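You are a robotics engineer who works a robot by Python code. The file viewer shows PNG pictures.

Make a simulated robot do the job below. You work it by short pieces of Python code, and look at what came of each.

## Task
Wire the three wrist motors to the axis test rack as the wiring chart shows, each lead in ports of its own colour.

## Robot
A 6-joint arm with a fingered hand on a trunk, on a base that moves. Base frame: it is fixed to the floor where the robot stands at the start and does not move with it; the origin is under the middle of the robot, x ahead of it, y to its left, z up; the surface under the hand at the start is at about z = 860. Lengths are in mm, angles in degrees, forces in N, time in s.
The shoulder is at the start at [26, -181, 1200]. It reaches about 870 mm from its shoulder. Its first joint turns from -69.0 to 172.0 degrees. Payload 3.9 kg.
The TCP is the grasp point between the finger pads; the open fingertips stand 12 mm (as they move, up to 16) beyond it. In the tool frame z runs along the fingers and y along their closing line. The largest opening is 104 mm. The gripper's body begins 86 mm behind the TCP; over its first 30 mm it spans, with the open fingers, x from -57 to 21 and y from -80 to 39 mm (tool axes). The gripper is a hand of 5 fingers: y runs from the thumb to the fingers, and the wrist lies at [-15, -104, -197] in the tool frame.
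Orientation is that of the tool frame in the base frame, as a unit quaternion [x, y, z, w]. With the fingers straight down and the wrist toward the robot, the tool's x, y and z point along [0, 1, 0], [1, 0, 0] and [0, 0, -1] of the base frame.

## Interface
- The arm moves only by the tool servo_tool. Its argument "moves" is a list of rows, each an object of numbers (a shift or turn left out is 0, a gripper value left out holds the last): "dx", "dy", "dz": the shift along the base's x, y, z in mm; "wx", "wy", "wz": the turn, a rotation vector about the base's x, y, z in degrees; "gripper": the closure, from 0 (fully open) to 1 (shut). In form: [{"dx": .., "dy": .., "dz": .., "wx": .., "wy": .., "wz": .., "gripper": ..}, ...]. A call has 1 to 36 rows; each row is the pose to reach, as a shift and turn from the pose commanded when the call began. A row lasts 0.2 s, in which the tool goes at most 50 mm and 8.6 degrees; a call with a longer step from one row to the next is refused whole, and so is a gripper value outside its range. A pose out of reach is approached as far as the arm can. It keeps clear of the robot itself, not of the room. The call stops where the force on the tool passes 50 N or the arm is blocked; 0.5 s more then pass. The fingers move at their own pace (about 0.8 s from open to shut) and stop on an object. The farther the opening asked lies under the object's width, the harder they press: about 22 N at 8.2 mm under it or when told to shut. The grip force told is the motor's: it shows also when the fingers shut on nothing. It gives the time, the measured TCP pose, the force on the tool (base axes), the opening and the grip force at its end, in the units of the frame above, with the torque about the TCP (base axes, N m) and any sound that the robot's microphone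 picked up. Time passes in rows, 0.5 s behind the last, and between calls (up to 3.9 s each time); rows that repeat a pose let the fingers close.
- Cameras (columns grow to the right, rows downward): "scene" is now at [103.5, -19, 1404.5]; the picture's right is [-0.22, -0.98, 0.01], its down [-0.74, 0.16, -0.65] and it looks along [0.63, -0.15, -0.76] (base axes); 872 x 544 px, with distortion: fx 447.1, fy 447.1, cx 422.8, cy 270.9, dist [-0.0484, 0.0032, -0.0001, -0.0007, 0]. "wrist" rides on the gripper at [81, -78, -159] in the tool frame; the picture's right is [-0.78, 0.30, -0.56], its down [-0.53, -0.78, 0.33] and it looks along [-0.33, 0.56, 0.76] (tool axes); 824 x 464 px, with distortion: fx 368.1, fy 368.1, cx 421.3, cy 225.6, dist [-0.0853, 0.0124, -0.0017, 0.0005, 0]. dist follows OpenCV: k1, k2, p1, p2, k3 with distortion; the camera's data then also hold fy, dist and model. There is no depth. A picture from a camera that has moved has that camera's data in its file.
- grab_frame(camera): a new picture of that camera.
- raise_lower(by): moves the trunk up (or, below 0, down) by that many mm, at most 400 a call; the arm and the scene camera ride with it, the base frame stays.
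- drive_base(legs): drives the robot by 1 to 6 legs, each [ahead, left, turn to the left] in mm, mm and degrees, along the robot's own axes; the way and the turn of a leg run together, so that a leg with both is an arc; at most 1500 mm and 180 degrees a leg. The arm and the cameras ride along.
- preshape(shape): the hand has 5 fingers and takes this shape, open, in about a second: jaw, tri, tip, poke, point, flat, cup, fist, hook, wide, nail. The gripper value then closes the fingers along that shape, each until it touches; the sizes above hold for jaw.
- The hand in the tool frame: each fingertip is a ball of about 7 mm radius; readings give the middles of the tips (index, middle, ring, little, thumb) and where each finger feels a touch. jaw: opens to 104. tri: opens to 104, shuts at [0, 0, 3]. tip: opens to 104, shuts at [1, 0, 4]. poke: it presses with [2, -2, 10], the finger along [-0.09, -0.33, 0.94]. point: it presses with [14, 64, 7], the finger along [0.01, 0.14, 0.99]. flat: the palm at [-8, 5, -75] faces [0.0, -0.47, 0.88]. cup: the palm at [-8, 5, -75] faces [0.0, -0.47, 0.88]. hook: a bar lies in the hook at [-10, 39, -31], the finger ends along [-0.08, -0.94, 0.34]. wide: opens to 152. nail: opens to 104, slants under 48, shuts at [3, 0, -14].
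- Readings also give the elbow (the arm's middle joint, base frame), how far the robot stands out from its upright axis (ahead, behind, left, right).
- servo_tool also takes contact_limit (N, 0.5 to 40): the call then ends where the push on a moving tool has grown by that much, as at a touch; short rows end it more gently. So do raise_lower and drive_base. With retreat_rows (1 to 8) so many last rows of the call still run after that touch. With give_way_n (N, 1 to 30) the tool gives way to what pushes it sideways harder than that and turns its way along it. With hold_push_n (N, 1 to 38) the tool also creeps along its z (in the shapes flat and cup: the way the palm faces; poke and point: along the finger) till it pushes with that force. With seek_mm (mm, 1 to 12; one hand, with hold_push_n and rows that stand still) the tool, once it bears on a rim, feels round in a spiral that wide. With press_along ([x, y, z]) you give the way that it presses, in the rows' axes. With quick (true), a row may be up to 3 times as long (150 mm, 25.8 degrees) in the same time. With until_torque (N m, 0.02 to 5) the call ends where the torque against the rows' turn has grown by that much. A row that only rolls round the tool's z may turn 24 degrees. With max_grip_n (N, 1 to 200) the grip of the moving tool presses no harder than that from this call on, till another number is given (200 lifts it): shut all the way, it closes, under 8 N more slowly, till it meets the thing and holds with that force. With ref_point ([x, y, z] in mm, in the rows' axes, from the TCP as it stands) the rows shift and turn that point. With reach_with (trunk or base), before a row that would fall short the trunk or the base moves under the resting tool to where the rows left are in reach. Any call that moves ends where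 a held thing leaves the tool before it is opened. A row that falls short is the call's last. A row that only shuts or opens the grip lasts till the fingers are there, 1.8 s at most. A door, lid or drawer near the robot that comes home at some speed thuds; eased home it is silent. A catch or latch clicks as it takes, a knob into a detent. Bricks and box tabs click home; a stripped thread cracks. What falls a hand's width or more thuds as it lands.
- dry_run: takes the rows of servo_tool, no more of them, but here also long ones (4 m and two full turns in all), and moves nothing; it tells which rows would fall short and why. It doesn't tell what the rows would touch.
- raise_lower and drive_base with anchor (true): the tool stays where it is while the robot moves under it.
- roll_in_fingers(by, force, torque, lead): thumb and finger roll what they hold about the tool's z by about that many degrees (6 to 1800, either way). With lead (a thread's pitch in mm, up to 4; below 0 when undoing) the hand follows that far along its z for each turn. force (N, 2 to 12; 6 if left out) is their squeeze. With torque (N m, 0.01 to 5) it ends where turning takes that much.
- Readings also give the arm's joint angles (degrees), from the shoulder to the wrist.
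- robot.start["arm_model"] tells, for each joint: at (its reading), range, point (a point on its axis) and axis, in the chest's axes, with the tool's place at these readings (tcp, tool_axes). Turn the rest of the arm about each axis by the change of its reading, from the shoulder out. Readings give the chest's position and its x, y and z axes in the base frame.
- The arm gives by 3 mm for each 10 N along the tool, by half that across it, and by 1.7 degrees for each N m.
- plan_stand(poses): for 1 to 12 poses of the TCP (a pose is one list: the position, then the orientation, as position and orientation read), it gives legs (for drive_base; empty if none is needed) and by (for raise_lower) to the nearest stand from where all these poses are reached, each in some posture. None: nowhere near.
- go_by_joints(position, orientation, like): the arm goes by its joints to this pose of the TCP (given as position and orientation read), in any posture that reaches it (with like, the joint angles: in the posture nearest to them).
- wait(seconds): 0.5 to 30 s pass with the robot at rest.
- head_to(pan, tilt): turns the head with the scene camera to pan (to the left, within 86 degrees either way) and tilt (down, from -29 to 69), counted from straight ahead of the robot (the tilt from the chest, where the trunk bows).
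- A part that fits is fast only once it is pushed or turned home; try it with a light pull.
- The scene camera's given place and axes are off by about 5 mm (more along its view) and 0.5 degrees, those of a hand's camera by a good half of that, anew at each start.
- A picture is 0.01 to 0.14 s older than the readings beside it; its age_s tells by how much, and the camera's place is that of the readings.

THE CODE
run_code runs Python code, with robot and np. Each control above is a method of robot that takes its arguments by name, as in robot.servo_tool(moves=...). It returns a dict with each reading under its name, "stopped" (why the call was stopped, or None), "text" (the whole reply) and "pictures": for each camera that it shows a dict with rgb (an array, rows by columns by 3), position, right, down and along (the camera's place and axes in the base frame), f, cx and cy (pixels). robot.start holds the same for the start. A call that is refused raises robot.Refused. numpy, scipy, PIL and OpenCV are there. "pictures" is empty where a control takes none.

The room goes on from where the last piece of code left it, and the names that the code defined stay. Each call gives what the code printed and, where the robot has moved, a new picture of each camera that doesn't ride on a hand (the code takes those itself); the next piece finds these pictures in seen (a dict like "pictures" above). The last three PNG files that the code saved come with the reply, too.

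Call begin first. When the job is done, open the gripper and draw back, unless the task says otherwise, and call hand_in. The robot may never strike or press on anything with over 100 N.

Request:
begin()

```text
The code runs in /workdir/runs/start0.
clock: 0.0
position: [603.1, 94.2, 1241.6]
orientation: [0.707, 0.707, -0.001, -0.001]
force: [-0.2, -0.1, 0.0]
wrist_torque: [-0.01, -0.03, 0.01]
grip_width: 103.5
grasp_force: 0.0
shape: jaw
fingertips: [[6.5, 57.1, 3.4], [-10.9, 59.3, 4.3], [-27.7, 59.6, 0.6], [-43.4, 57.1, -18.8], [-0.3, -59.0, 1.7]]
joint angles: [89.5, -23.6, 0.0, 61.2, 163.6, 111.8, -168.0]
elbow: [331.3, -50.1, 1209.2]
trunk travel left (down, up): [-306.0, 151.0]
robot x, y, heading: [0.4, -2.0, 0.1]
stands out: [679.0, 284.0, 284.0, 284.0]
chest position: [-10.8, -0.4, 1201.3]
chest axes: [[0.998, 0.0, -0.0638], [0.0, 1.0, 0.0006], [0.0638, -0.0006, 0.998]]
head pan, tilt: [-12.6, 45.7]
at 0 s; pictures: scene
```

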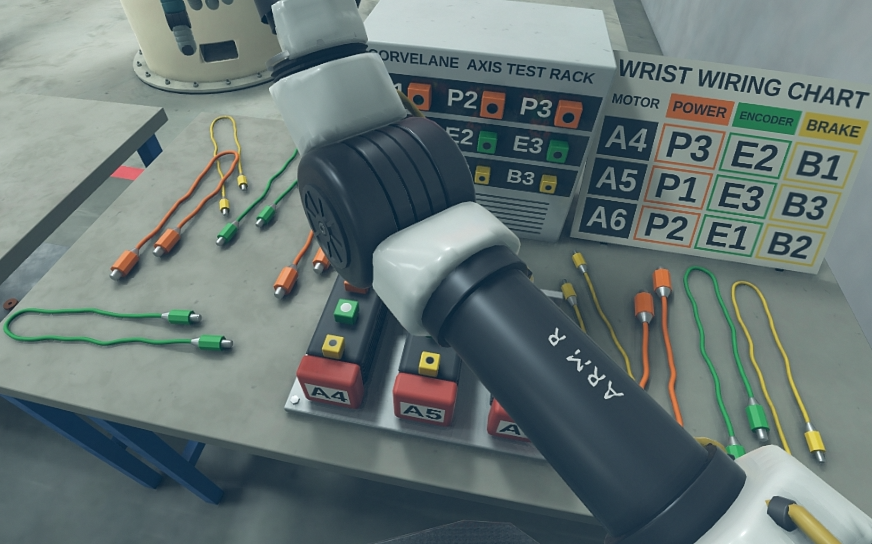

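```python
import json, time
from PIL import Image
def show(d,ind=0):
    for k,v in d.items():
        if k=='pictures':
            for c,p in v.items():
                print(c,{kk:(vv if kk!='rgb' else vv.shape) for kk,vv in p.items()})
        else: print(k,':',v)
show(robot.start)
r=robot.grab_frame(camera='wrist')
show(r)
Image.fromarray(r['pictures']['wrist']['rgb']).save('w.png')
print([m for m in dir(robot) if not m.startswith('_')])
```

```text
stopped : None
text : clock: 0.0
position: [603.1, 94.2, 1241.6]
orientation: [0.707, 0.707, -0.001, -0.001]
force: [-0.2, -0.1, 0.0]
wrist_torque: [-0.01, -0.03, 0.01]
grip_width: 103.5
grasp_force: 0.0
shape: jaw
fingertips: [[6.5, 57.1, 3.4], [-10.9, 59.3, 4.3], [-27.7, 59.6, 0.6], [-43.4, 57.1, -18.8], [-0.3, -59.0, 1.7]]
joint angles: [89.5, -23.6, 0.0, 61.2, 163.6, 111.8, -168.0]
elbow: [331.3, -50.1, 1209.2]
trunk travel left (down, up): [-306.0, 151.0]
robot x, y, heading: [0.4, -2.0, 0.1]
stands out: [679.0, 284.0, 284.0, 284.0]
chest position: [-10.8, -0.4, 1201.3]
chest axes: [[0.998, 0.0, -0.0638], [0.0, 1.0, 0.0006], [0.0638, -0.0006, 0.998]]
head pan, tilt: [-12.6, 45.7]
clock : 0.0
position : [603.1, 94.2, 1241.6]
orientation : [0.707, 0.707, -0.001, -0.001]
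force : [-0.2, -0.1, 0.0]
wrist_torque : [-0.01, -0.03, 0.01]
grip_width : 103.5
grasp_force : 0.0
shape : jaw
fingertips : [[6.5, 57.1, 3.4], [-10.9, 59.3, 4.3], [-27.7, 59.6, 0.6], [-43.4, 57.1, -18.8], [-0.3, -59.0, 1.7]]
joint angles : [89.5, -23.6, 0.0, 61.2, 163.6, 111.8, -168.0]
elbow : [331.3, -50.1, 1209.2]
trunk travel left (down, up) : [-306.0, 151.0]
robot x, y, heading : [0.4, -2.0, 0.1]
stands out : [679.0, 284.0, 284.0, 284.0]
chest position : [-10.8, -0.4, 1201.3]
chest axes : [[0.998, 0.0, -0.0638], [0.0, 1.0, 0.0006], [0.0638, -0.0006, 0.998]]
head pan, tilt : [-12.6, 45.7]
scene {'position': array([ 103.5,  -19. , 1404.5]), 'right': array([-0.2182, -0.9758,  0.0133]), 'down': array([-0.7417,  0.1569, -0.6522]), 'along': array([ 0.6343, -0.1522, -0.758 ]), 'f': 447.1, 'cx': 422.8, 'cy': 270.9, 'fy': 447.1, 'dist': array([-0.0484,  0.0032, -0.0001, -0.0007,  0.    ]), 'model': 'radial', 'age_s': 0.04, 'rgb': (544, 872, 3)}
wrist {'position': array([ 524.5,  175.1, 1399.1]), 'right': array([ 0.2964, -0.7759,  0.5569]), 'down': array([-0.7772, -0.5349, -0.3317]), 'along': array([ 0.5552, -0.3345, -0.7615]), 'f': 368.1, 'cx': 421.3, 'cy': 225.6, 'fy': 368.1, 'dist': array([-0.0853,  0.0124, -0.0017,  0.0005,  0.    ]), 'model': 'radial', 'age_s': 0.033, 'rgb': (464, 824, 3)}
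arm_model : {'at': [89.54, -23.58, 0.0, 61.19, 163.56, 111.76, -168.02], 'range': [[-66.0, 170.0], [-23.0, 147.0], [0.0, 0.0], [2.0, 144.0], [-164.0, 164.0], [-115.0, 115.0], [-172.0, 172.0]], 'point': [[37.3, -110.9, 1.0], [37.3, -180.6, 1.1], [128.3, -140.9, 0.5], [340.8, -48.2, 29.1], [408.0, -19.0, 99.2], [490.4, 81.3, 270.9], [526.2, 81.2, 229.2]], 'axis': [[0.0, -1.0, 0.0006], [-0.0059, -0.0006, -1.0], [0.0, 0.0, 0.0], [0.4, -0.9165, -0.0018], [0.4467, 0.1933, 0.8735], [-0.1572, 0.9781, -0.136], [0.6523, -0.0006, -0.7579]], 'slides': [False, False, False, False, False, False, False], 'tcp': [607.4, 96.1, 80.8], 'tool_axes': [[0.0002, 1.0, -0.0006], [0.9979, -0.0001, 0.0648], [0.0648, -0.0006, -0.9979]]}
stopped : None
text : taken
taken : 
wrist {'position': array([ 524.5,  175.1, 1399.1]), 'right': array([ 0.2964, -0.7759,  0.5569]), 'down': array([-0.7772, -0.5349, -0.3317]), 'along': array([ 0.5552, -0.3345, -0.7615]), 'f': 368.1, 'cx': 421.3, 'cy': 225.6, 'fy': 368.1, 'dist': array([-0.0853,  0.0124, -0.0017,  0.0005,  0.    ]), 'model': 'radial', 'age_s': 0.033, 'rgb': (464, 824, 3)}
['Refused', 'start']
at 0 s; pictures: w.png
```

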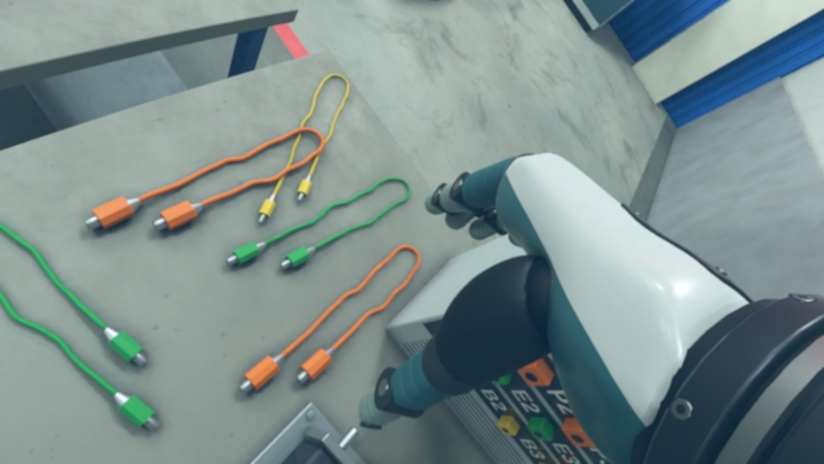

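```python
import cv2
from scipy.spatial.transform import Rotation as Rot
np.set_printoptions(precision=2,suppress=True,linewidth=160)
S={'last':robot.start}
def rec(r):
    if 'position' in r: S['last']=r
    return r
def pose(r=None):
    r=r or S['last']
    return np.array(r['position'],float), Rot.from_quat(r['orientation']).as_matrix()
def Kof(p): return np.array([[p['f'],0,p['cx']],[0,p.get('fy',p['f']),p['cy']],[0,0,1.]])
def Rc(p):
    M=np.array([p['right'],p['down'],p['along']],float).T
    U,_,Vt=np.linalg.svd(M); return U@Vt
def ray(p,uv):
    x=cv2.undistortPointsIter(np.array(uv,float).reshape(-1,1,2),Kof(p),np.array(p['dist'],float),None,None,(cv2.TERM_CRITERIA_COUNT|cv2.TERM_CRITERIA_EPS,50,1e-9)).reshape(-1,2)
    d=np.c_[x,np.ones(len(x))]@Rc(p).T
    d/=np.linalg.norm(d,axis=1)[:,None]
    return d if np.ndim(uv)>1 else d[0]
def onz(p,uv,z):
    d=ray(p,uv); o=np.array(p['position'],float)
    return o+d*((z-o[2])/d[...,2])[...,None]
def proj(p,X):
    X=np.array(X,float); Y=(X.reshape(-1,3)-p['position'])@Rc(p)
    uv=cv2.projectPoints(Y,np.zeros(3),np.zeros(3),Kof(p),np.array(p['dist'],float))[0].reshape(-1,2)
    return uv if X.ndim>1 else uv[0]
def tri(obs):
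    A=np.zeros((3,3));b=np.zeros(3)
    for p,uv in obs:
        d=ray(p,uv);M=np.eye(3)-np.outer(d,d);A+=M;b+=M@p['position']
    X=np.linalg.solve(A,b)
    return X,[np.round(proj(p,X)-uv,1).tolist() for p,uv in obs]
PICS={}
def grab(cam,name=None,save=True):
    p=robot.grab_frame(camera=cam)['pictures'][cam]
    p['tcp']=pose()
    if name:
        PICS[name]=p
        if save: Image.fromarray(p['rgb']).save(name+'.png')
    return p
def crop(p,box,sc,name,grid=20):
    x0,y0,x1,y1=[int(v) for v in box]
    im=p['rgb'] if isinstance(p,dict) else p
    x0=max(x0,0);y0=max(y0,0);x1=min(x1,im.shape[1]);y1=min(y1,im.shape[0])
    c=cv2.resize(im[y0:y1,x0:x1],None,fx=sc,fy=sc,interpolation=cv2.INTER_CUBIC)
    c=np.ascontiguousarray(c)
    if grid:
        for x in range((x0//grid+1)*grid,x1,grid):
            X=int((x-x0+.5)*sc); cv2.line(c,(X,0),(X,8),(255,255,0),1); cv2.putText(c,str(x),(X-12,20),0,.35,(255,255,0),1)
        for y in range((y0//grid+1)*grid,y1,grid):
            Y=int((y-y0+.5)*sc); cv2.line(c,(0,Y),(8,Y),(255,255,0),1); cv2.putText(c,str(y),(10,Y+4),0,.35,(255,255,0),1)
    if name: Image.fromarray(c).save(name+'.png')
    return c
def row(d=(0,0,0),w=(0,0,0),g=None):
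    o=dict(dx=float(d[0]),dy=float(d[1]),dz=float(d[2]),wx=float(w[0]),wy=float(w[1]),wz=float(w[2]))
    if g is not None:o['gripper']=float(g)
    return o
print(robot.dry_run(moves=[row((-150,-450,30))])['text'])
print(robot.dry_run(moves=[row((-200,-600,30),(0,0,-45))])['text'])
p=robot.start['pictures']['scene']
for n,uv in dict(plate=(287,410),rackbase=(560,240),chartL=(570,238),chartR=(818,272),tblL=(0,390),tblfar=(190,112),g1=(182,317),g2=(212,343),o=(123,263),yr=(815,445)).items(): print(n,onz(p,uv,860))
```

```text
would fall short: row 1 (row 1: joint 2, 4, 5, 6 at its end (1 is at the shoulder); short by 451.0 mm and 0.0 degrees; the last pose is in reach with the trunk moved by 50.0 mm; with reach_with the robot looks for a place from which the rows are in reach)
fingertips at the last pose, as now bent (base frame): [[510.0, -349.0, 1269.0], [511.0, -366.0, 1268.0], [511.0, -383.0, 1272.0], [509.0, -398.0, 1291.0], [393.0, -355.0, 1270.0]]
would fall short: row 1 (row 1: joint 2, 4, 5 at its end (1 is at the shoulder); short by 610.0 mm and 44.0 degrees; another posture of the arm reaches the last pose; with reach_with the robot looks for a place from which the rows are in reach)
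fingertips at the last pose, as now bent (base frame): [[447.0, -541.0, 1269.0], [436.0, -554.0, 1268.0], [424.0, -566.0, 1272.0], [412.0, -575.0, 1291.0], [360.0, -463.0, 1270.0]]
plate [367.26  91.38 860.  ]
rackbase [ 578.79 -375.7   860.  ]
chartL [ 579.77 -395.04  860.  ]
chartR [ 417.69 -784.61  860.  ]
tblL [470.85 471.33 860.  ]
tblfar [1152.1   298.53  860.  ]
g1 [545.03 240.35 860.  ]
g2 [489.53 192.77 860.  ]
o [678.03 350.84 860.  ]
yr [ 173.44 -550.    860.  ]
at 0 s; pictures: scene
```

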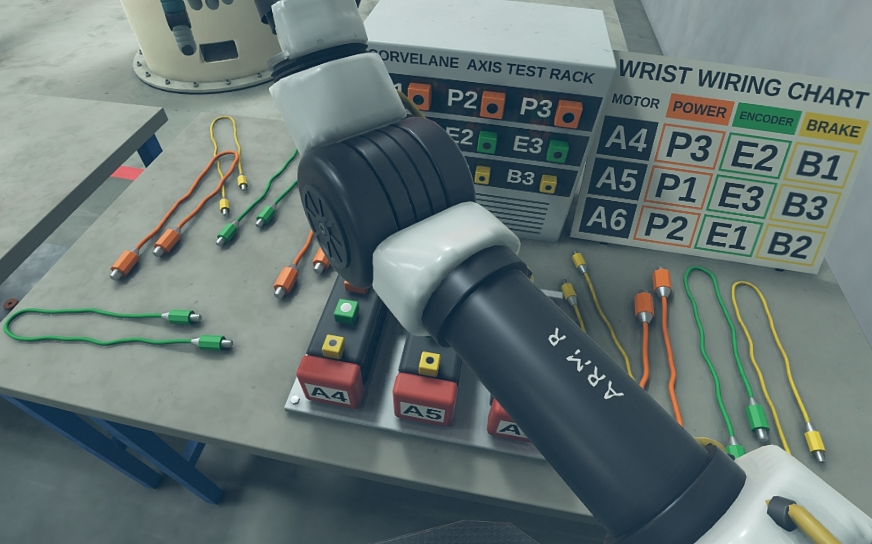

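```python
AM=robot.start['arm_model']
Q0=np.array(AM['at']); RNG=np.array(AM['range']); PT=np.array(AM['point']); AX=np.array(AM['axis'])
for i in range(7):
    if np.linalg.norm(AX[i])>0: AX[i]/=np.linalg.norm(AX[i])
TCP0=np.array(AM['tcp']); TA0=np.array(AM['tool_axes']).T
ACT=[0,1,3,4,5,6]
def rod(a,t):
    K=np.array([[0,-a[2],a[1]],[a[2],0,-a[0]],[-a[1],a[0],0]]); return np.eye(3)+np.sin(t)*K+(1-np.cos(t))*K@K
def chest(r=None):
    r=r or S['last']; return np.array(r['chest position'],float), np.array(r['chest axes'],float).T
def fk(q,ch=None,full=False):
    cp,cR=ch or chest()
    R=cR.copy();t=cp.copy();pts=[];axs=[]
    for i in range(7):
        pts.append(R@PT[i]+t);axs.append(R@AX[i])
        if i==2: continue
        Ri=rod(AX[i],np.radians(q[i]-Q0[i])); t=t+R@(PT[i]-Ri@PT[i]); R=R@Ri
    p=R@TCP0+t;Rt=R@TA0
    return (p,Rt,np.array(pts),np.array(axs)) if full else (p,Rt)
def ik1(p,R,q0,ch=None,it=60,lim=True):
    q=np.array(q0,float)
    for k in range(it):
        pp,RR,pts,axs=fk(q,ch,True)
        e=np.r_[(p-pp)/300,Rot.from_matrix(R@RR.T).as_rotvec()]
        if np.linalg.norm(e)<2e-4: return q,True
        J=np.array([np.r_[np.cross(axs[i],pp-pts[i])/300,axs[i]] for i in ACT]).T
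        dq=np.linalg.solve(J.T@J+1e-4*np.eye(6),J.T@e); m=np.abs(dq).max()
        if m>.4:dq*=.4/m
        q[ACT]+=np.degrees(dq)
        if lim:q=np.clip(q,RNG[:,0]-.5,RNG[:,1]+.5);q[2]=0
    return q,False
def margin(q): return min(min(q[i]-RNG[i,0],RNG[i,1]-q[i]) for i in ACT)
rs=np.random.RandomState(0)
def ikall(p,R,ch=None,n=40):
    sols=[]
    for k in range(n):
        q,ok=ik1(np.array(p,float),R,RNG[:,0]+rs.rand(7)*(RNG[:,1]-RNG[:,0]),ch)
        if ok and not any(np.abs(q-s).max()<3 for s in sols): sols.append(q)
    return sols
print(fk(Q0,full=True))
RD=np.array([[0,1,0],[1,0,0],[0,0,-1.]]).T
def Rz(a): return Rot.from_euler('z',a,degrees=True).as_matrix()
def Ry(a): return Rot.from_euler('y',a,degrees=True).as_matrix()
def Rx(a): return Rot.from_euler('x',a,degrees=True).as_matrix()
for P,a in [([603,94,1241],0),([450,-200,1100],0),([450,-200,900],0),([450,-200,900],45),([450,-200,900],-45),([450,-200,900],90),([400,-500,1200],0),([400,-500,1200],-45),([400,-500,1100],0),([500,200,900],0),([500,200,900],90)]:
    print(P,a)
    for s in ikall(P,Rz(a)@RD): print('   ',s,round(margin(s)),fk(s,full=True)[2][3])
```

```text
(array([ 600.54,   95.65, 1243.24]), array([[ 0.,  1.,  0.],
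       [ 1., -0., -0.],
       [-0.,  0., -1.]]), array([[  26.49, -111.3 , 1199.85],
       [  26.5 , -181.  , 1199.91],
       [ 117.28, -141.3 , 1193.53],
       [ 331.17,  -48.62, 1208.57],
       [ 402.71,  -19.46, 1274.26],
       [ 495.9 ,   80.74, 1440.42],
       [ 528.97,   80.66, 1396.52]]), array([[ 0.  , -1.  , -0.  ],
       [-0.07, -0.  , -1.  ],
       [ 0.  ,  0.  ,  0.  ],
       [ 0.4 , -0.92, -0.03],
       [ 0.5 ,  0.19,  0.84],
       [-0.17,  0.98, -0.13],
       [ 0.6 , -0.  , -0.8 ]]))
[603, 94, 1241] 0
    [  89.4   -23.31    0.     60.91  163.76  111.37 -168.08] 0 [ 331.81  -50.05 1207.77]
[450, -200, 1100] 0
[450, -200, 900] 0
    [  17.14   -9.05    0.    126.51   -8.51 -102.72   -5.5 ] 12 [ 132.45 -128.98  889.2 ]
    [  17.1    29.11    0.    122.71 -153.35   95.66 -164.67] 7 [ 123.41 -342.03  925.78]
[450, -200, 900] 45
    [  19.07   16.04    0.    124.88   42.52 -104.92  -20.79] 10 [ 140.51 -272.46  901.4 ]
    [  20.41   35.04    0.    105.95 -120.84   87.93  150.46] 22 [ 133.81 -371.03  949.24]
[450, -200, 900] -45
    [  18.64    3.79    0.    128.71  156.32  114.19 -150.67] 1 [ 141.47 -202.88  888.82]
[450, -200, 900] 90
    [-51.03 147.49   0.   103.    25.25  37.37  42.49] 0 [ 271.27 -358.84 1337.31]
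    [  32.48   26.66    0.     86.06 -114.06  111.17  104.51] 4 [ 195.85 -329.51  955.52]
[400, -500, 1200] 0
[400, -500, 1200] -45
    [ 24.17 105.19   0.   117.96  77.88 -88.81  69.28] 26 [  23.94 -500.39 1291.58]
    [  18.63  114.68    0.     93.53  -91.81   78.37 -132.19] 32 [  19.42 -481.72 1341.1 ]
[400, -500, 1100] 0
[500, 200, 900] 0
[500, 200, 900] 90
at 0 s; pictures: none, as the robot has not moved
```

```python
r=rec(robot.raise_lower(by=140)); print(r['text'])
p=grab('wrist','w1'); p=grab('scene','s1',save=False)
```

```text
clock: 2.3
position: [593.1, 94.6, 1397.4]
orientation: [0.707, 0.707, 0.008, 0.014]
force: [0.0, -0.1, -0.6]
wrist_torque: [0.01, -0.03, -0.03]
grip_width: 103.5
grasp_force: 0.0
shape: jaw
fingertips: [[6.5, 57.1, 3.4], [-10.9, 59.3, 4.3], [-27.7, 59.6, 0.6], [-43.4, 57.1, -18.8], [-0.3, -59.0, 1.7]]
joint angles: [88.4, -23.3, 0.0, 58.8, 163.8, 109.9, -167.8]
elbow: [316.8, -49.0, 1363.0]
trunk travel left (down, up): [-446.0, 11.0]
robot x, y, heading: [0.4, -2.0, 0.1]
stands out: [668.0, 284.0, 284.0, 284.0]
chest position: [-27.3, -0.8, 1340.0]
chest axes: [[1.0, 0.0, -0.0027], [0.0, 1.0, 0.0006], [0.0027, -0.0006, 1.0]]
head pan, tilt: [-12.6, 45.7]
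the hand was carried 10.0 mm aside
at 2 s; pictures: scene, w1.png
```

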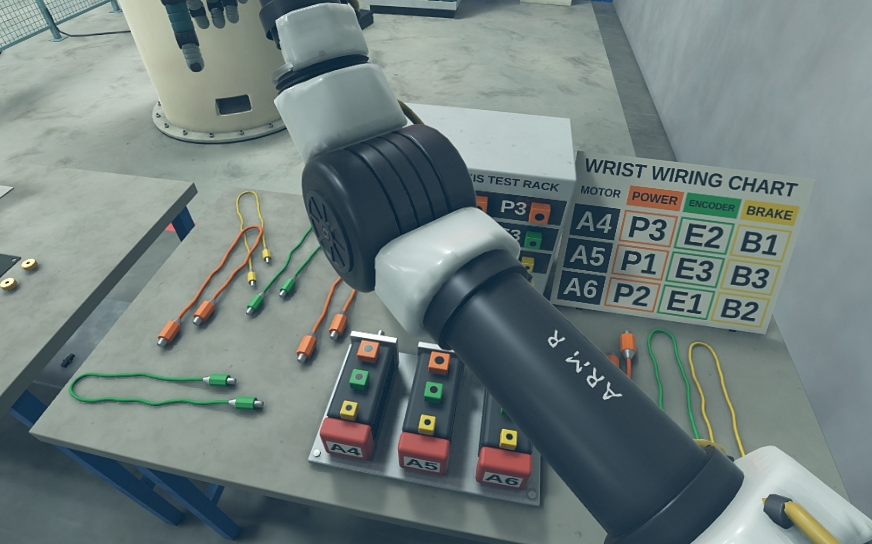

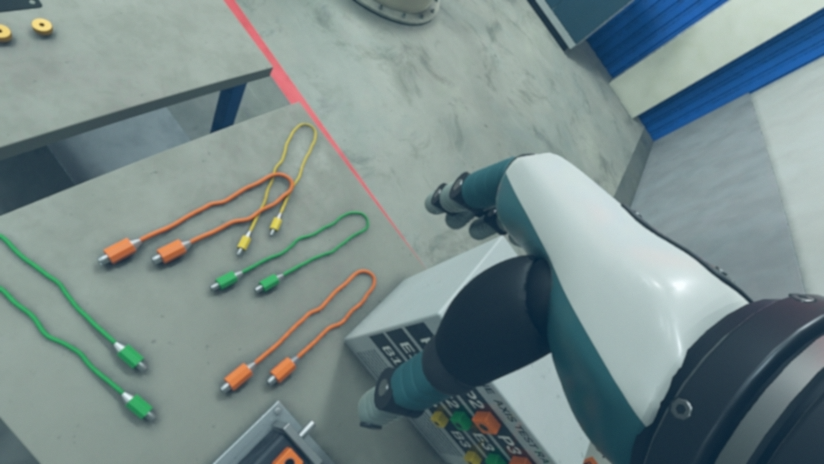

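```python
ims=[]
for i,(pan,tilt) in enumerate([(-75,45),(60,50),(0,68)]):
    rec(robot.head_to(pan=pan,tilt=tilt)); grab('scene','look%d'%i)
r=rec(robot.head_to(pan=-20,tilt=50))
for P,a in [([400,-450,1340],-45),([400,-400,1300],-45),([350,-450,1300],-20),([450,-300,1300],0),([450,-300,1300],-45)]:
    print(P,a)
    for s in ikall(P,Rz(a)@RD): print('   ',s,round(margin(s)),fk(s,full=True)[2][3])
```

```text
[400, -450, 1340] -45
    [   6.59  126.36    0.     97.48  -83.14   69.57 -124.01] 21 [  17.   -447.93 1539.08]
    [ 10.16 123.54   0.   121.94  87.31 -72.53  79.83] 22 [   6.97 -457.26 1526.01]
[400, -400, 1300] -45
    [  5.22 127.6    0.   130.93  83.75 -67.79  92.87] 13 [  21.21 -443.6  1544.58]
    [   1.94  131.51    0.    106.8   -83.9    63.56 -111.33] 15 [  32.26 -429.21 1560.99]
[350, -450, 1300] -20
[450, -300, 1300] 0
    [  -6.18  136.72    0.    105.09  -56.23   36.94 -162.73] 9 [  65.5  -408.28 1577.05]
    [ -3.4  147.5    0.   126.83 107.   -25.32  48.86] 0 [  56.25 -359.22 1617.59]
[450, -300, 1300] -45
at 10 s; pictures: scene, look0.png, look1.png, look2.png
```

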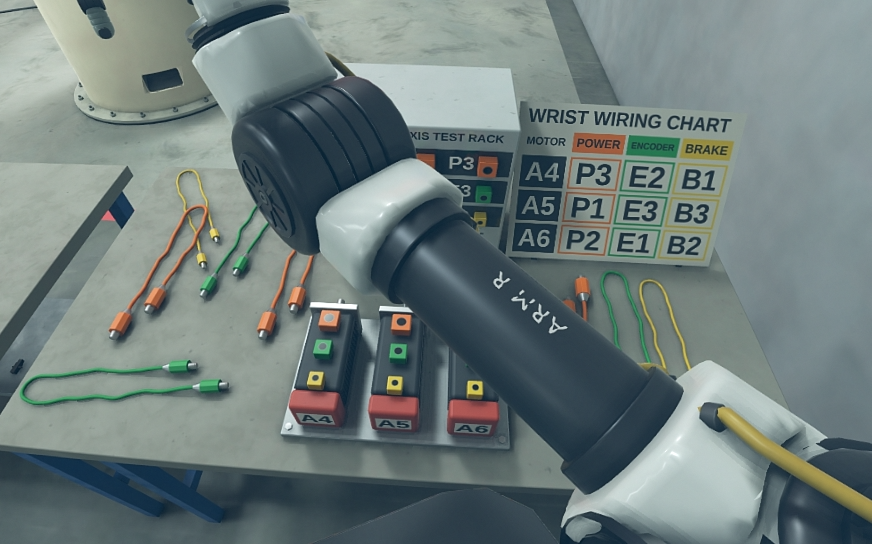

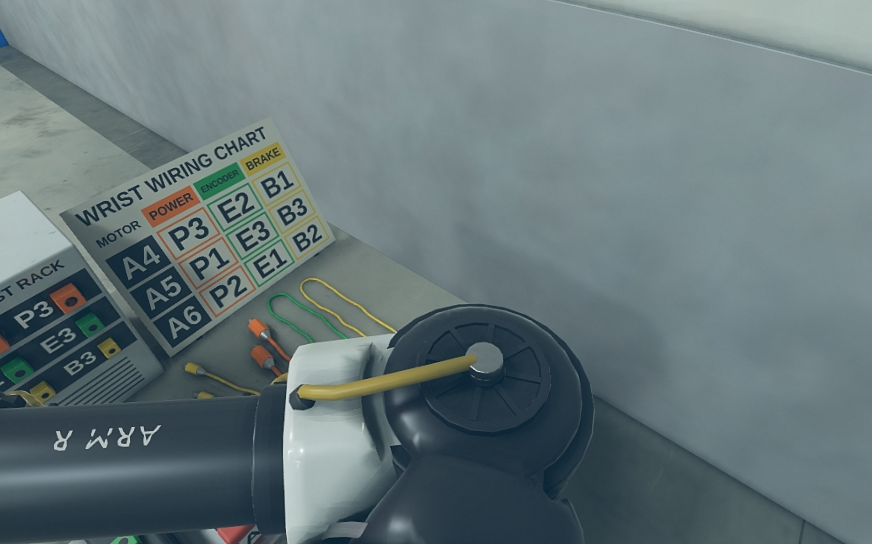

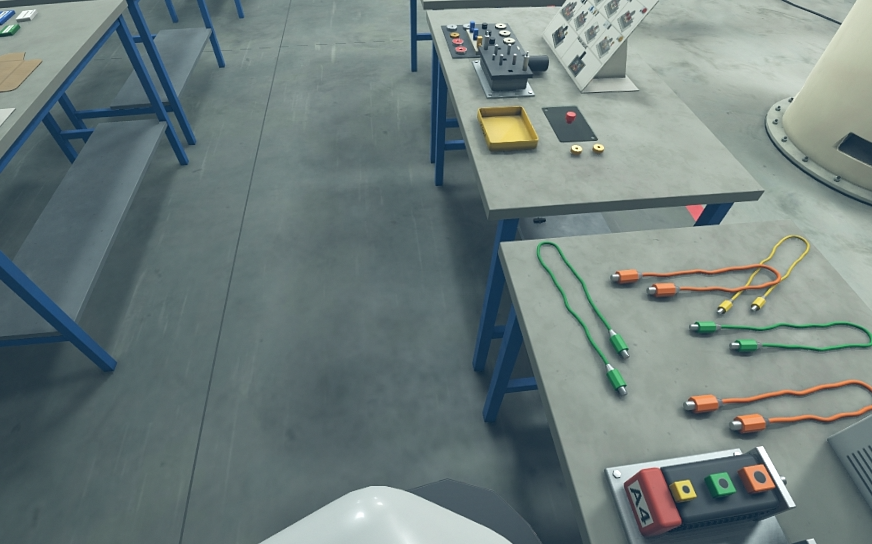

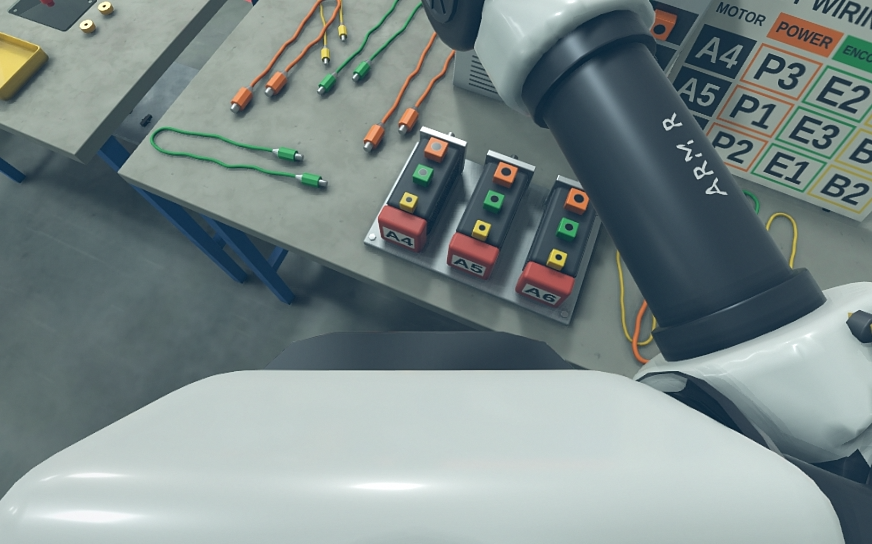

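```python
def quat(R): return Rot.from_matrix(R).as_quat().tolist()
for n,uv,z in [('look0',(600,397),0),('look0',(800,520),0),('look0',(10,50),0),('look0',(180,168),0),('look0',(335,225),860),('look0',(465,303),860),('look1',(499,243),860),('look1',(582,540),860),('look1',(800,220),860),('look1',(112,370),0),('look1',(187,163),0),('look1',(487,420),0),('look1',(477,370),0),('look2',(290,302),0),('look2',(120,172),860),('look2',(565,360),860)]:
    print(n,uv,onz(PICS[n],uv,z))
try:
    r=rec(robot.go_by_joints(position=[400,-450,1400],orientation=quat(Rz(-45)@RD),like=[6.6,126,0,97,-83,70,-124])); print(r['text'])
except robot.Refused as e: print(e)
p=grab('wrist','w2'); p=grab('scene','s2',save=False)
```

```text
look0 (600, 397) [ -426.29 -1089.67     0.  ]
look0 (800, 520) [-1075.03  -789.22     0.  ]
look0 (10, 50) [ 5525.93 -3625.75     0.  ]
look0 (180, 168) [ 2173.4  -2067.04     0.  ]
look0 (335, 225) [ 440.07 -842.87  860.  ]
look0 (465, 303) [  85.6 -680.3  860. ]
look1 (499, 243) [495.24 550.97 860.  ]
look1 (582, 540) [267.07  47.02 860.  ]
look1 (800, 220) [1143.24  262.47  860.  ]
look1 (112, 370) [-621.31 1360.17   -0.  ]
look1 (187, 163) [ -95.45 2575.01    0.  ]
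look1 (487, 420) [528.29 479.34   0.  ]
look1 (477, 370) [608.17 659.45   0.  ]
look2 (290, 302) [539.7  475.69   0.  ]
look2 (120, 172) [507.92 543.97 860.  ]
look2 (565, 360) [ 173.03 -212.38  860.  ]
it found no way there; nothing moved
at 10 s; pictures: scene, w2.png
```

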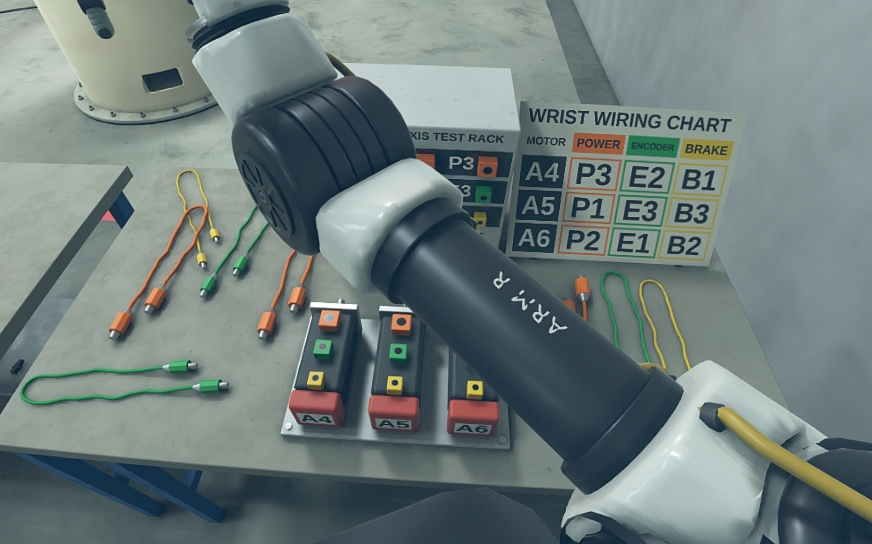

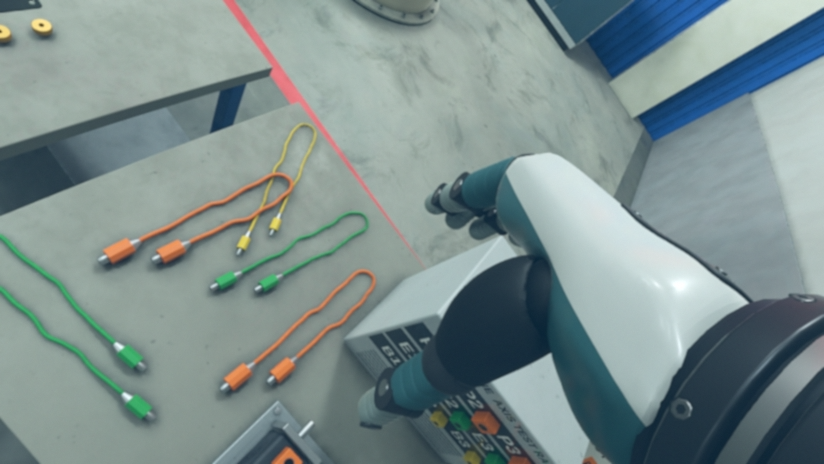

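```python
def qnow(): return np.array(S['last']['joint angles'],float)
CMD={}
def cmdpose():
    return (CMD['p'],CMD['R']) if 'p' in CMD else pose()
def brief(r):
    s='pos %s q %s F %s T %s w %.1f gf %.1f'%(r['position'],r['joint angles'],r['force'],r['wrist_torque'],r['grip_width'],r['grasp_force'])
    if r['stopped']: s+='\n  STOPPED: '+str(r['stopped'])
    known=('clock','position','orientation','force','wrist_torque','grip_width','grasp_force','shape','fingertips','joint angles','elbow','trunk travel','robot x','stands out','chest','head pan')
    ex=[l for l in r['text'].split('\n') if not l.startswith(known)]
    if ex: s+='\n  '+' | '.join(ex)
    print(s)
def rows_from(poses,p0,R0):
    return [row(p-p0,np.degrees(Rot.from_matrix(R@R0.T).as_rotvec())) for p,R in poses]
def jpath(q0,q1,dmax=35,amax=7):
    n=2
    while True:
        qs=[q0+(q1-q0)*k/n for k in range(n+1)]; P=[fk(q) for q in qs]
        ok=all(np.linalg.norm(a[0]-b[0])<dmax and np.degrees(Rot.from_matrix(a[1]@b[1].T).magnitude())<amax for a,b in zip(P,P[1:])) and np.abs(q1-q0).max()/n<7
        if ok: return qs,P
        n+=1
def jmove(q1,go=True,chunk=18,**kw):
    q1=np.array(q1,float)
    qs,P=jpath(qnow(),q1,**kw)
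    print('n',len(P),'zmin',min(p[0][2] for p in P),'end',P[-1][0])
    if not go: return P
    for i in range(1,len(P),chunk):
        p0,R0=pose()
        r=rec(robot.servo_tool(moves=rows_from(P[i:i+chunk],p0,R0)))
        brief(r)
        if r['stopped'] or np.abs(qnow()-qs[min(i+chunk-1,len(qs)-1)]).max()>15: print('deviates',qs[min(i+chunk-1,len(qs)-1)]);break
    return r
q=qnow(); q1=q.copy(); q1[1]=55; q1[4]=150; q1[5]=95; q1[6]=-155
r=jmove(q1)
p=grab('wrist','w2'); p=grab('scene','s2',save=False)
```

```text
n 30 zmin 1399.2215988073917 end [ 383.35 -764.38 1444.16]
pos [617.0, -476.1, 1420.7] q [87.9, 24.9, 0.0, 60.9, 154.6, 102.0, -160.0] F [0.4, -0.5, -0.4] T [0.01, -0.04, -0.04] w 103.5 gf 0.1
  joints allow a turn about the tool's z of: [30.0, -10.0]
pos [383.0, -765.9, 1444.8] q [87.7, 55.3, 0.0, 60.8, 150.6, 96.3, -155.4] F [0.2, 0.6, -0.2] T [-0.01, -0.05, 0.0] w 103.5 gf 0.1
  joints allow a turn about the tool's z of: [30.0, -10.0]
at 18 s; pictures: scene, w2.png
```

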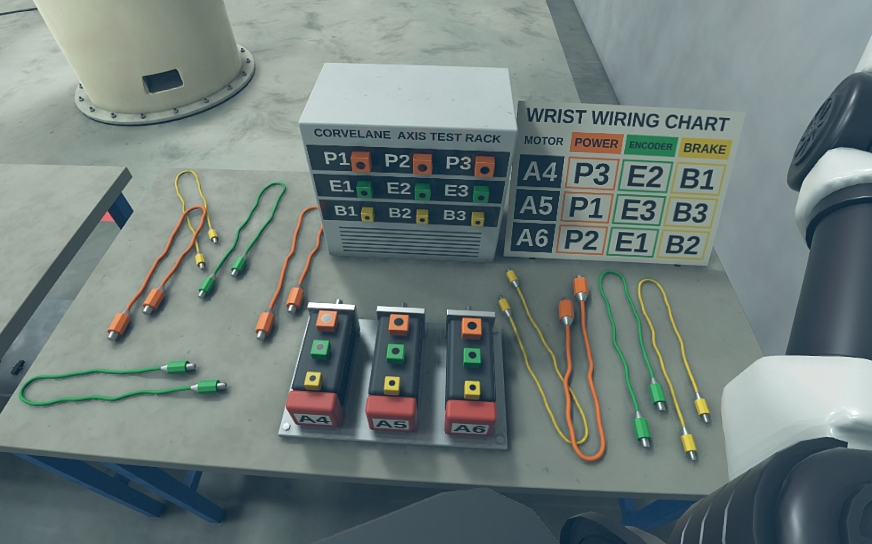

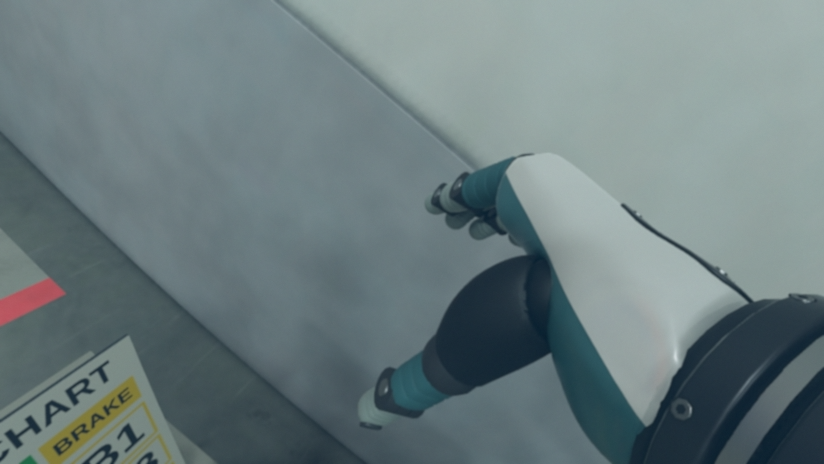

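```python
ims=[]
for sh in ['tip','tri','jaw']:
    r=rec(robot.preshape(shape=sh)); print(sh,r['fingertips'],r['grip_width'])
    rowim=[]
    for g in [0.5,0.8]:
        r=rec(robot.servo_tool(moves=[row(g=g)]*2)); print(g,r['fingertips'],r['grip_width'])
        rowim.append(grab('wrist','h_%s_%d'%(sh,g*10),save=False)['rgb'][100:464,300:824])
    ims.append(np.hstack(rowim))
Image.fromarray(np.vstack(ims)).save('hands.png')
crop(PICS['s2'],(260,120,540,460),3.5,'c1')
crop(PICS['s2'],(480,250,740,480),4,'c2')
```

```text
tip [[0.6, 57.9, 2.7], [-8.6, -3.3, -45.4], [-25.5, -7.1, -53.7], [-37.3, -9.2, -56.5], [-0.3, -59.0, 1.7]] 103.4
0.5 [[0.4, 33.3, 4.0], [-9.8, -4.3, -46.4], [-24.9, -6.8, -56.3], [-36.4, -8.0, -62.1], [0.3, -34.6, 3.0]] 50.6
0.8 [[0.7, 17.7, 3.9], [-9.8, -4.3, -46.4], [-25.0, -6.3, -55.6], [-36.0, -7.8, -60.7], [0.4, -18.5, 3.3]] 20.5
tri [[7.5, 55.5, 3.7], [-9.2, 53.5, 3.3], [-25.0, -6.3, -55.6], [-36.0, -7.8, -60.7], [-0.2, -59.8, 1.5]] 95.4
0.5 [[8.3, 32.6, 4.8], [-9.2, 33.4, 4.4], [-25.7, -6.5, -55.5], [-35.8, -8.1, -62.5], [-0.1, -33.1, 3.2]] 50.4
0.8 [[8.6, 16.7, 3.4], [-8.3, 17.2, 3.1], [-25.7, -6.5, -55.5], [-37.3, -8.2, -62.6], [-0.3, -17.1, 3.2]] 21.7
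jaw [[5.7, 58.2, 2.9], [-10.7, 56.9, 5.0], [-27.9, 50.1, 2.0], [-43.5, 49.0, -15.8], [0.3, -58.4, 1.8]] 96.3
0.5 [[6.4, 31.7, 3.9], [-11.1, 33.7, 3.5], [-27.4, 34.2, 0.2], [-42.9, 35.8, -11.4], [0.0, -34.4, 3.5]] 51.3
0.8 [[5.4, 17.0, 3.9], [-11.0, 17.0, 4.2], [-27.4, 17.8, 1.0], [-42.7, 20.5, -12.1], [0.4, -17.1, 2.8]] 19.5
at 30 s; pictures: scene, hands.png, c1.png, c2.png
```

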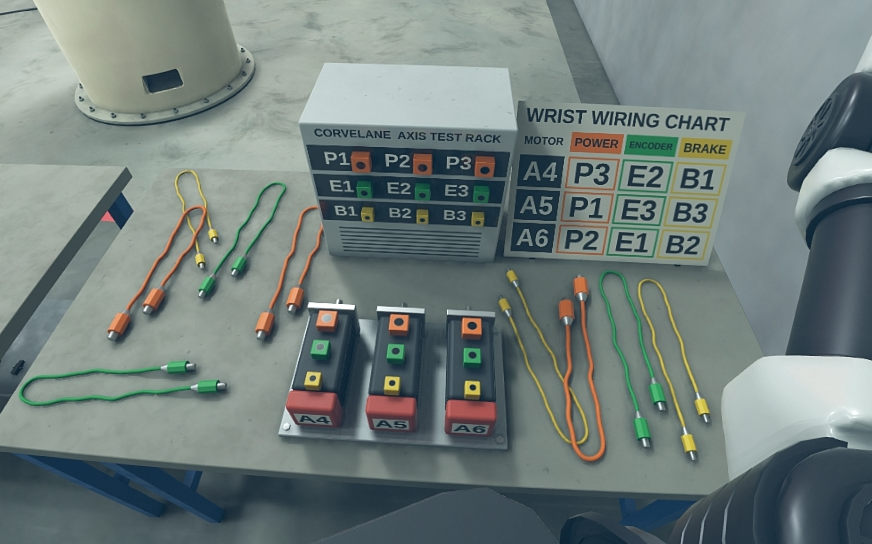

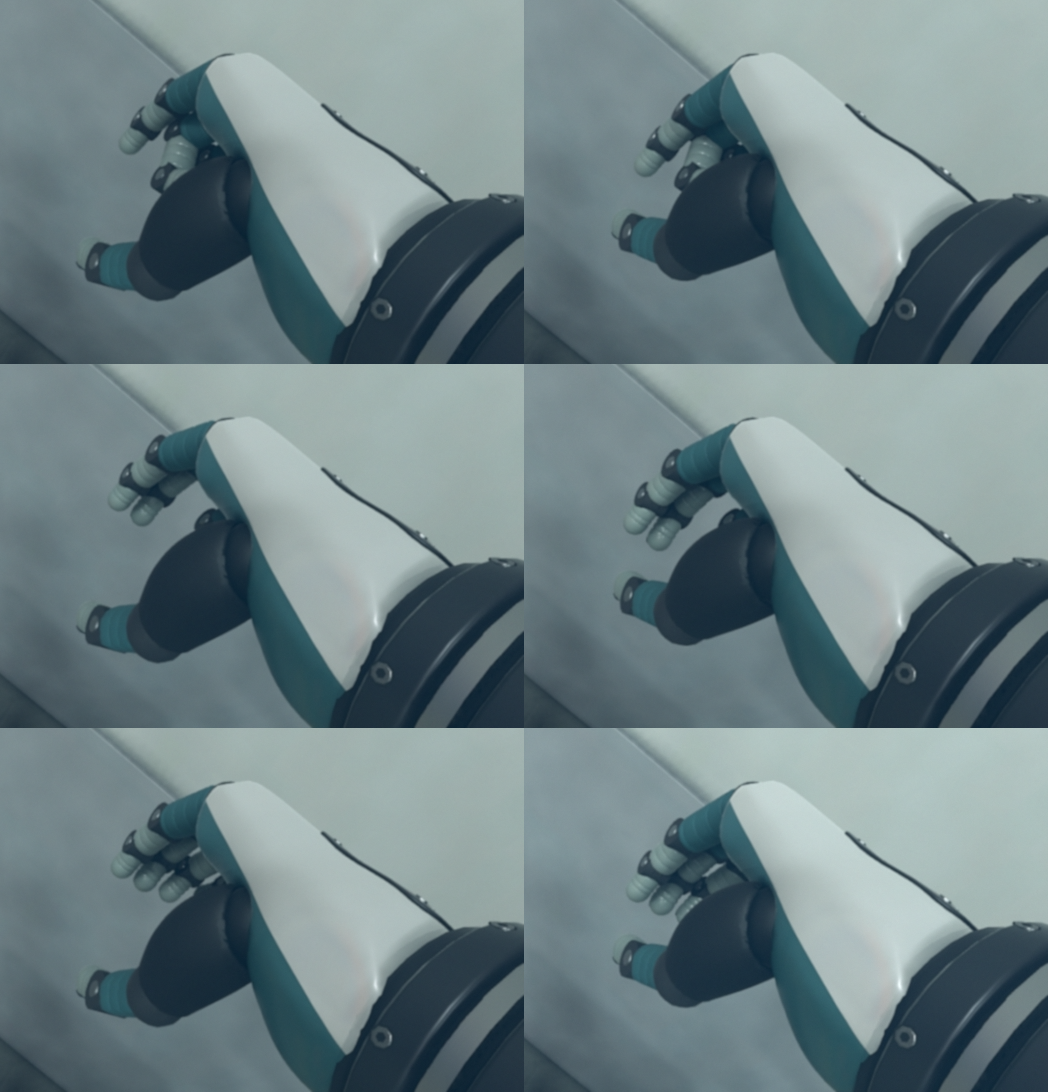

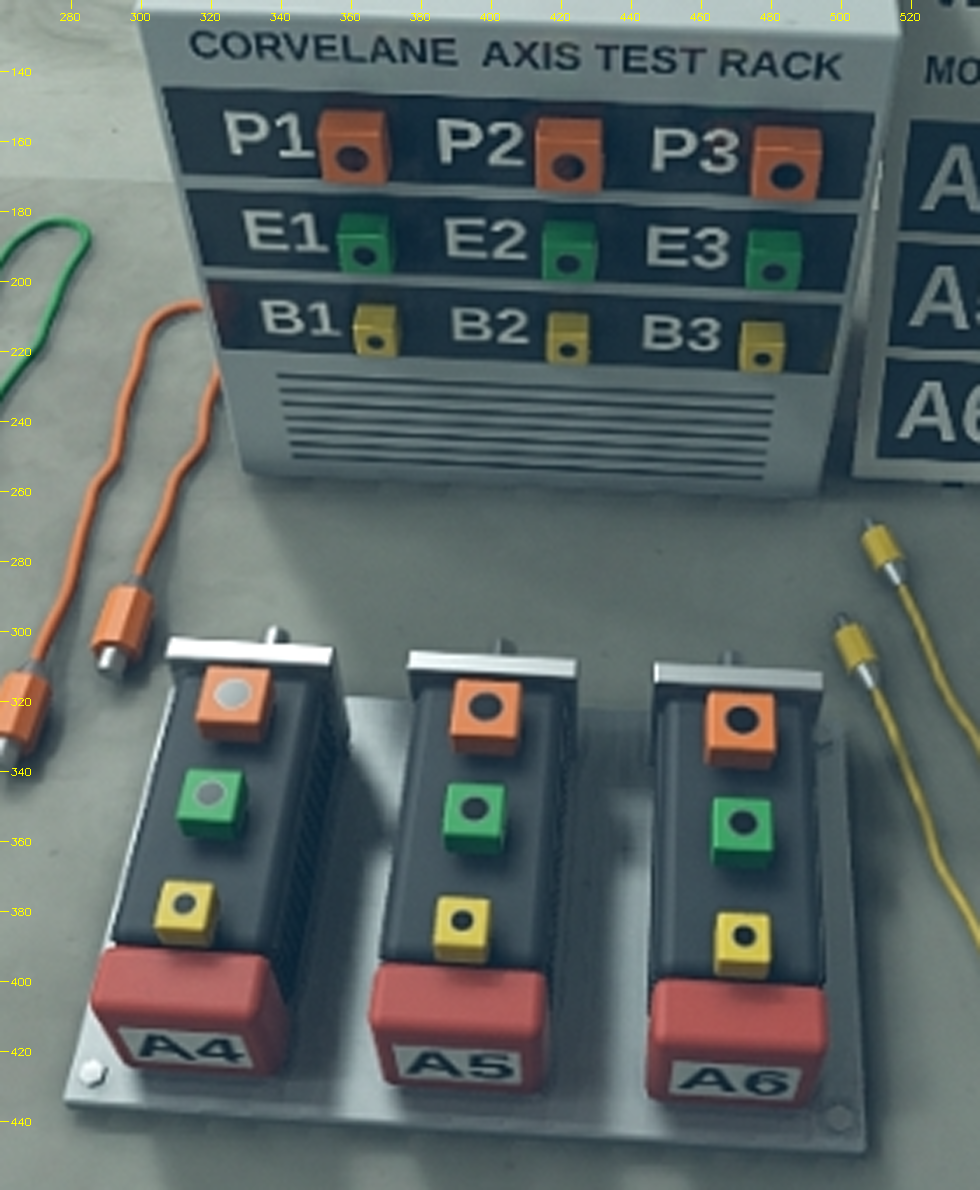

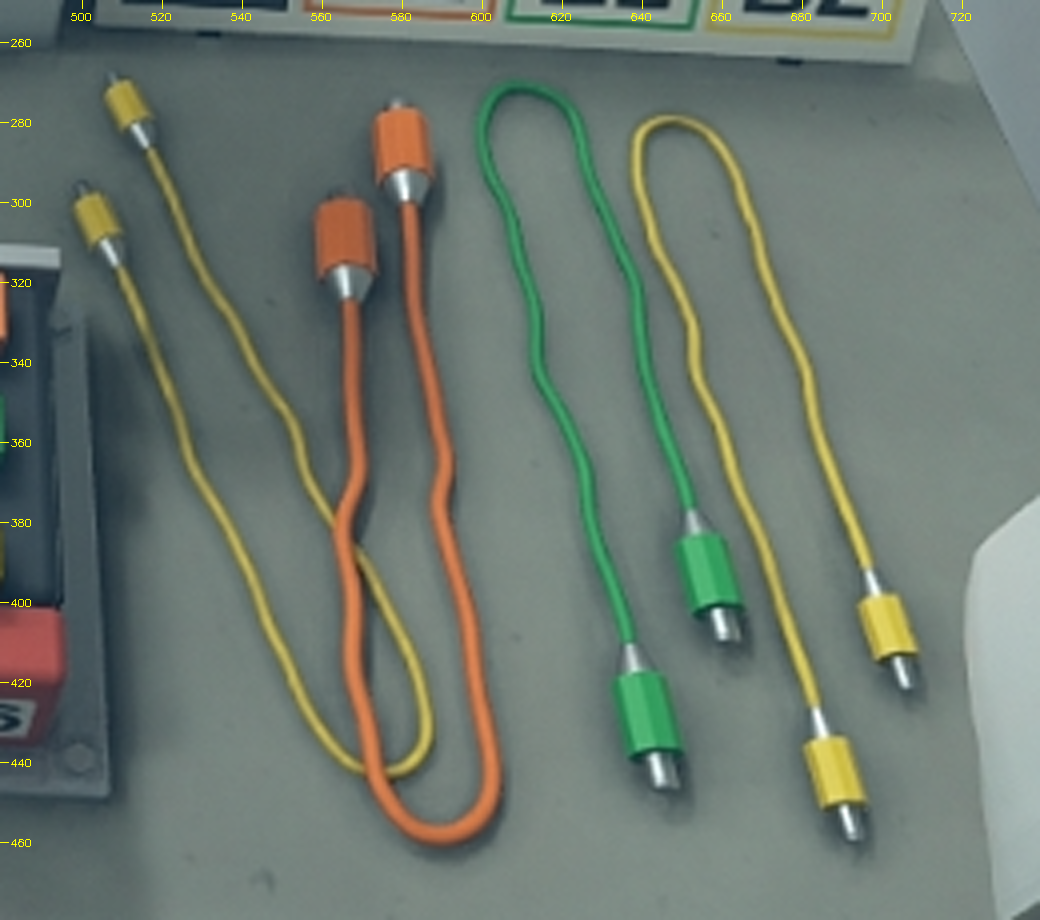

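```python
r=rec(robot.preshape(shape='tip'))
r=rec(robot.raise_lower(by=-210)); print(r['text'])
rec(robot.head_to(pan=-24,tilt=42)); grab('scene','s3',save=False)
rec(robot.head_to(pan=15,tilt=42)); grab('scene','s3l')
rec(robot.head_to(pan=-55,tilt=48)); grab('scene','s3r')
rec(robot.head_to(pan=-24,tilt=42));
```

```text
clock: 34.1
position: [382.2, -764.4, 1236.1]
orientation: [0.981, -0.046, 0.033, 0.186]
force: [0.0, -0.6, -1.3]
wrist_torque: [0.02, 0.04, -0.01]
grip_width: 98.2
grasp_force: 0.2
shape: tip
fingertips: [[0.7, 58.5, 2.6], [-9.1, -3.6, -46.9], [-24.5, -7.2, -55.1], [-36.4, -8.5, -62.8], [0.1, -58.5, 1.5]]
joint angles: [91.7, 60.3, 0.0, 66.9, 156.1, 100.5, -157.1]
elbow: [209.7, -466.6, 1142.6]
trunk travel left (down, up): [-236.0, 221.0]
robot x, y, heading: [0.4, -2.0, 0.1]
stands out: [412.0, 284.0, 284.0, 830.0]
chest position: [6.1, -5.6, 1132.3]
chest axes: [[0.9918, 0.0005, -0.1282], [0.0001, 1.0, 0.0044], [0.1282, -0.0044, 0.9917]]
head pan, tilt: [-20.0, 50.0]
at 40 s; pictures: scene, s3l.png, s3r.png
```

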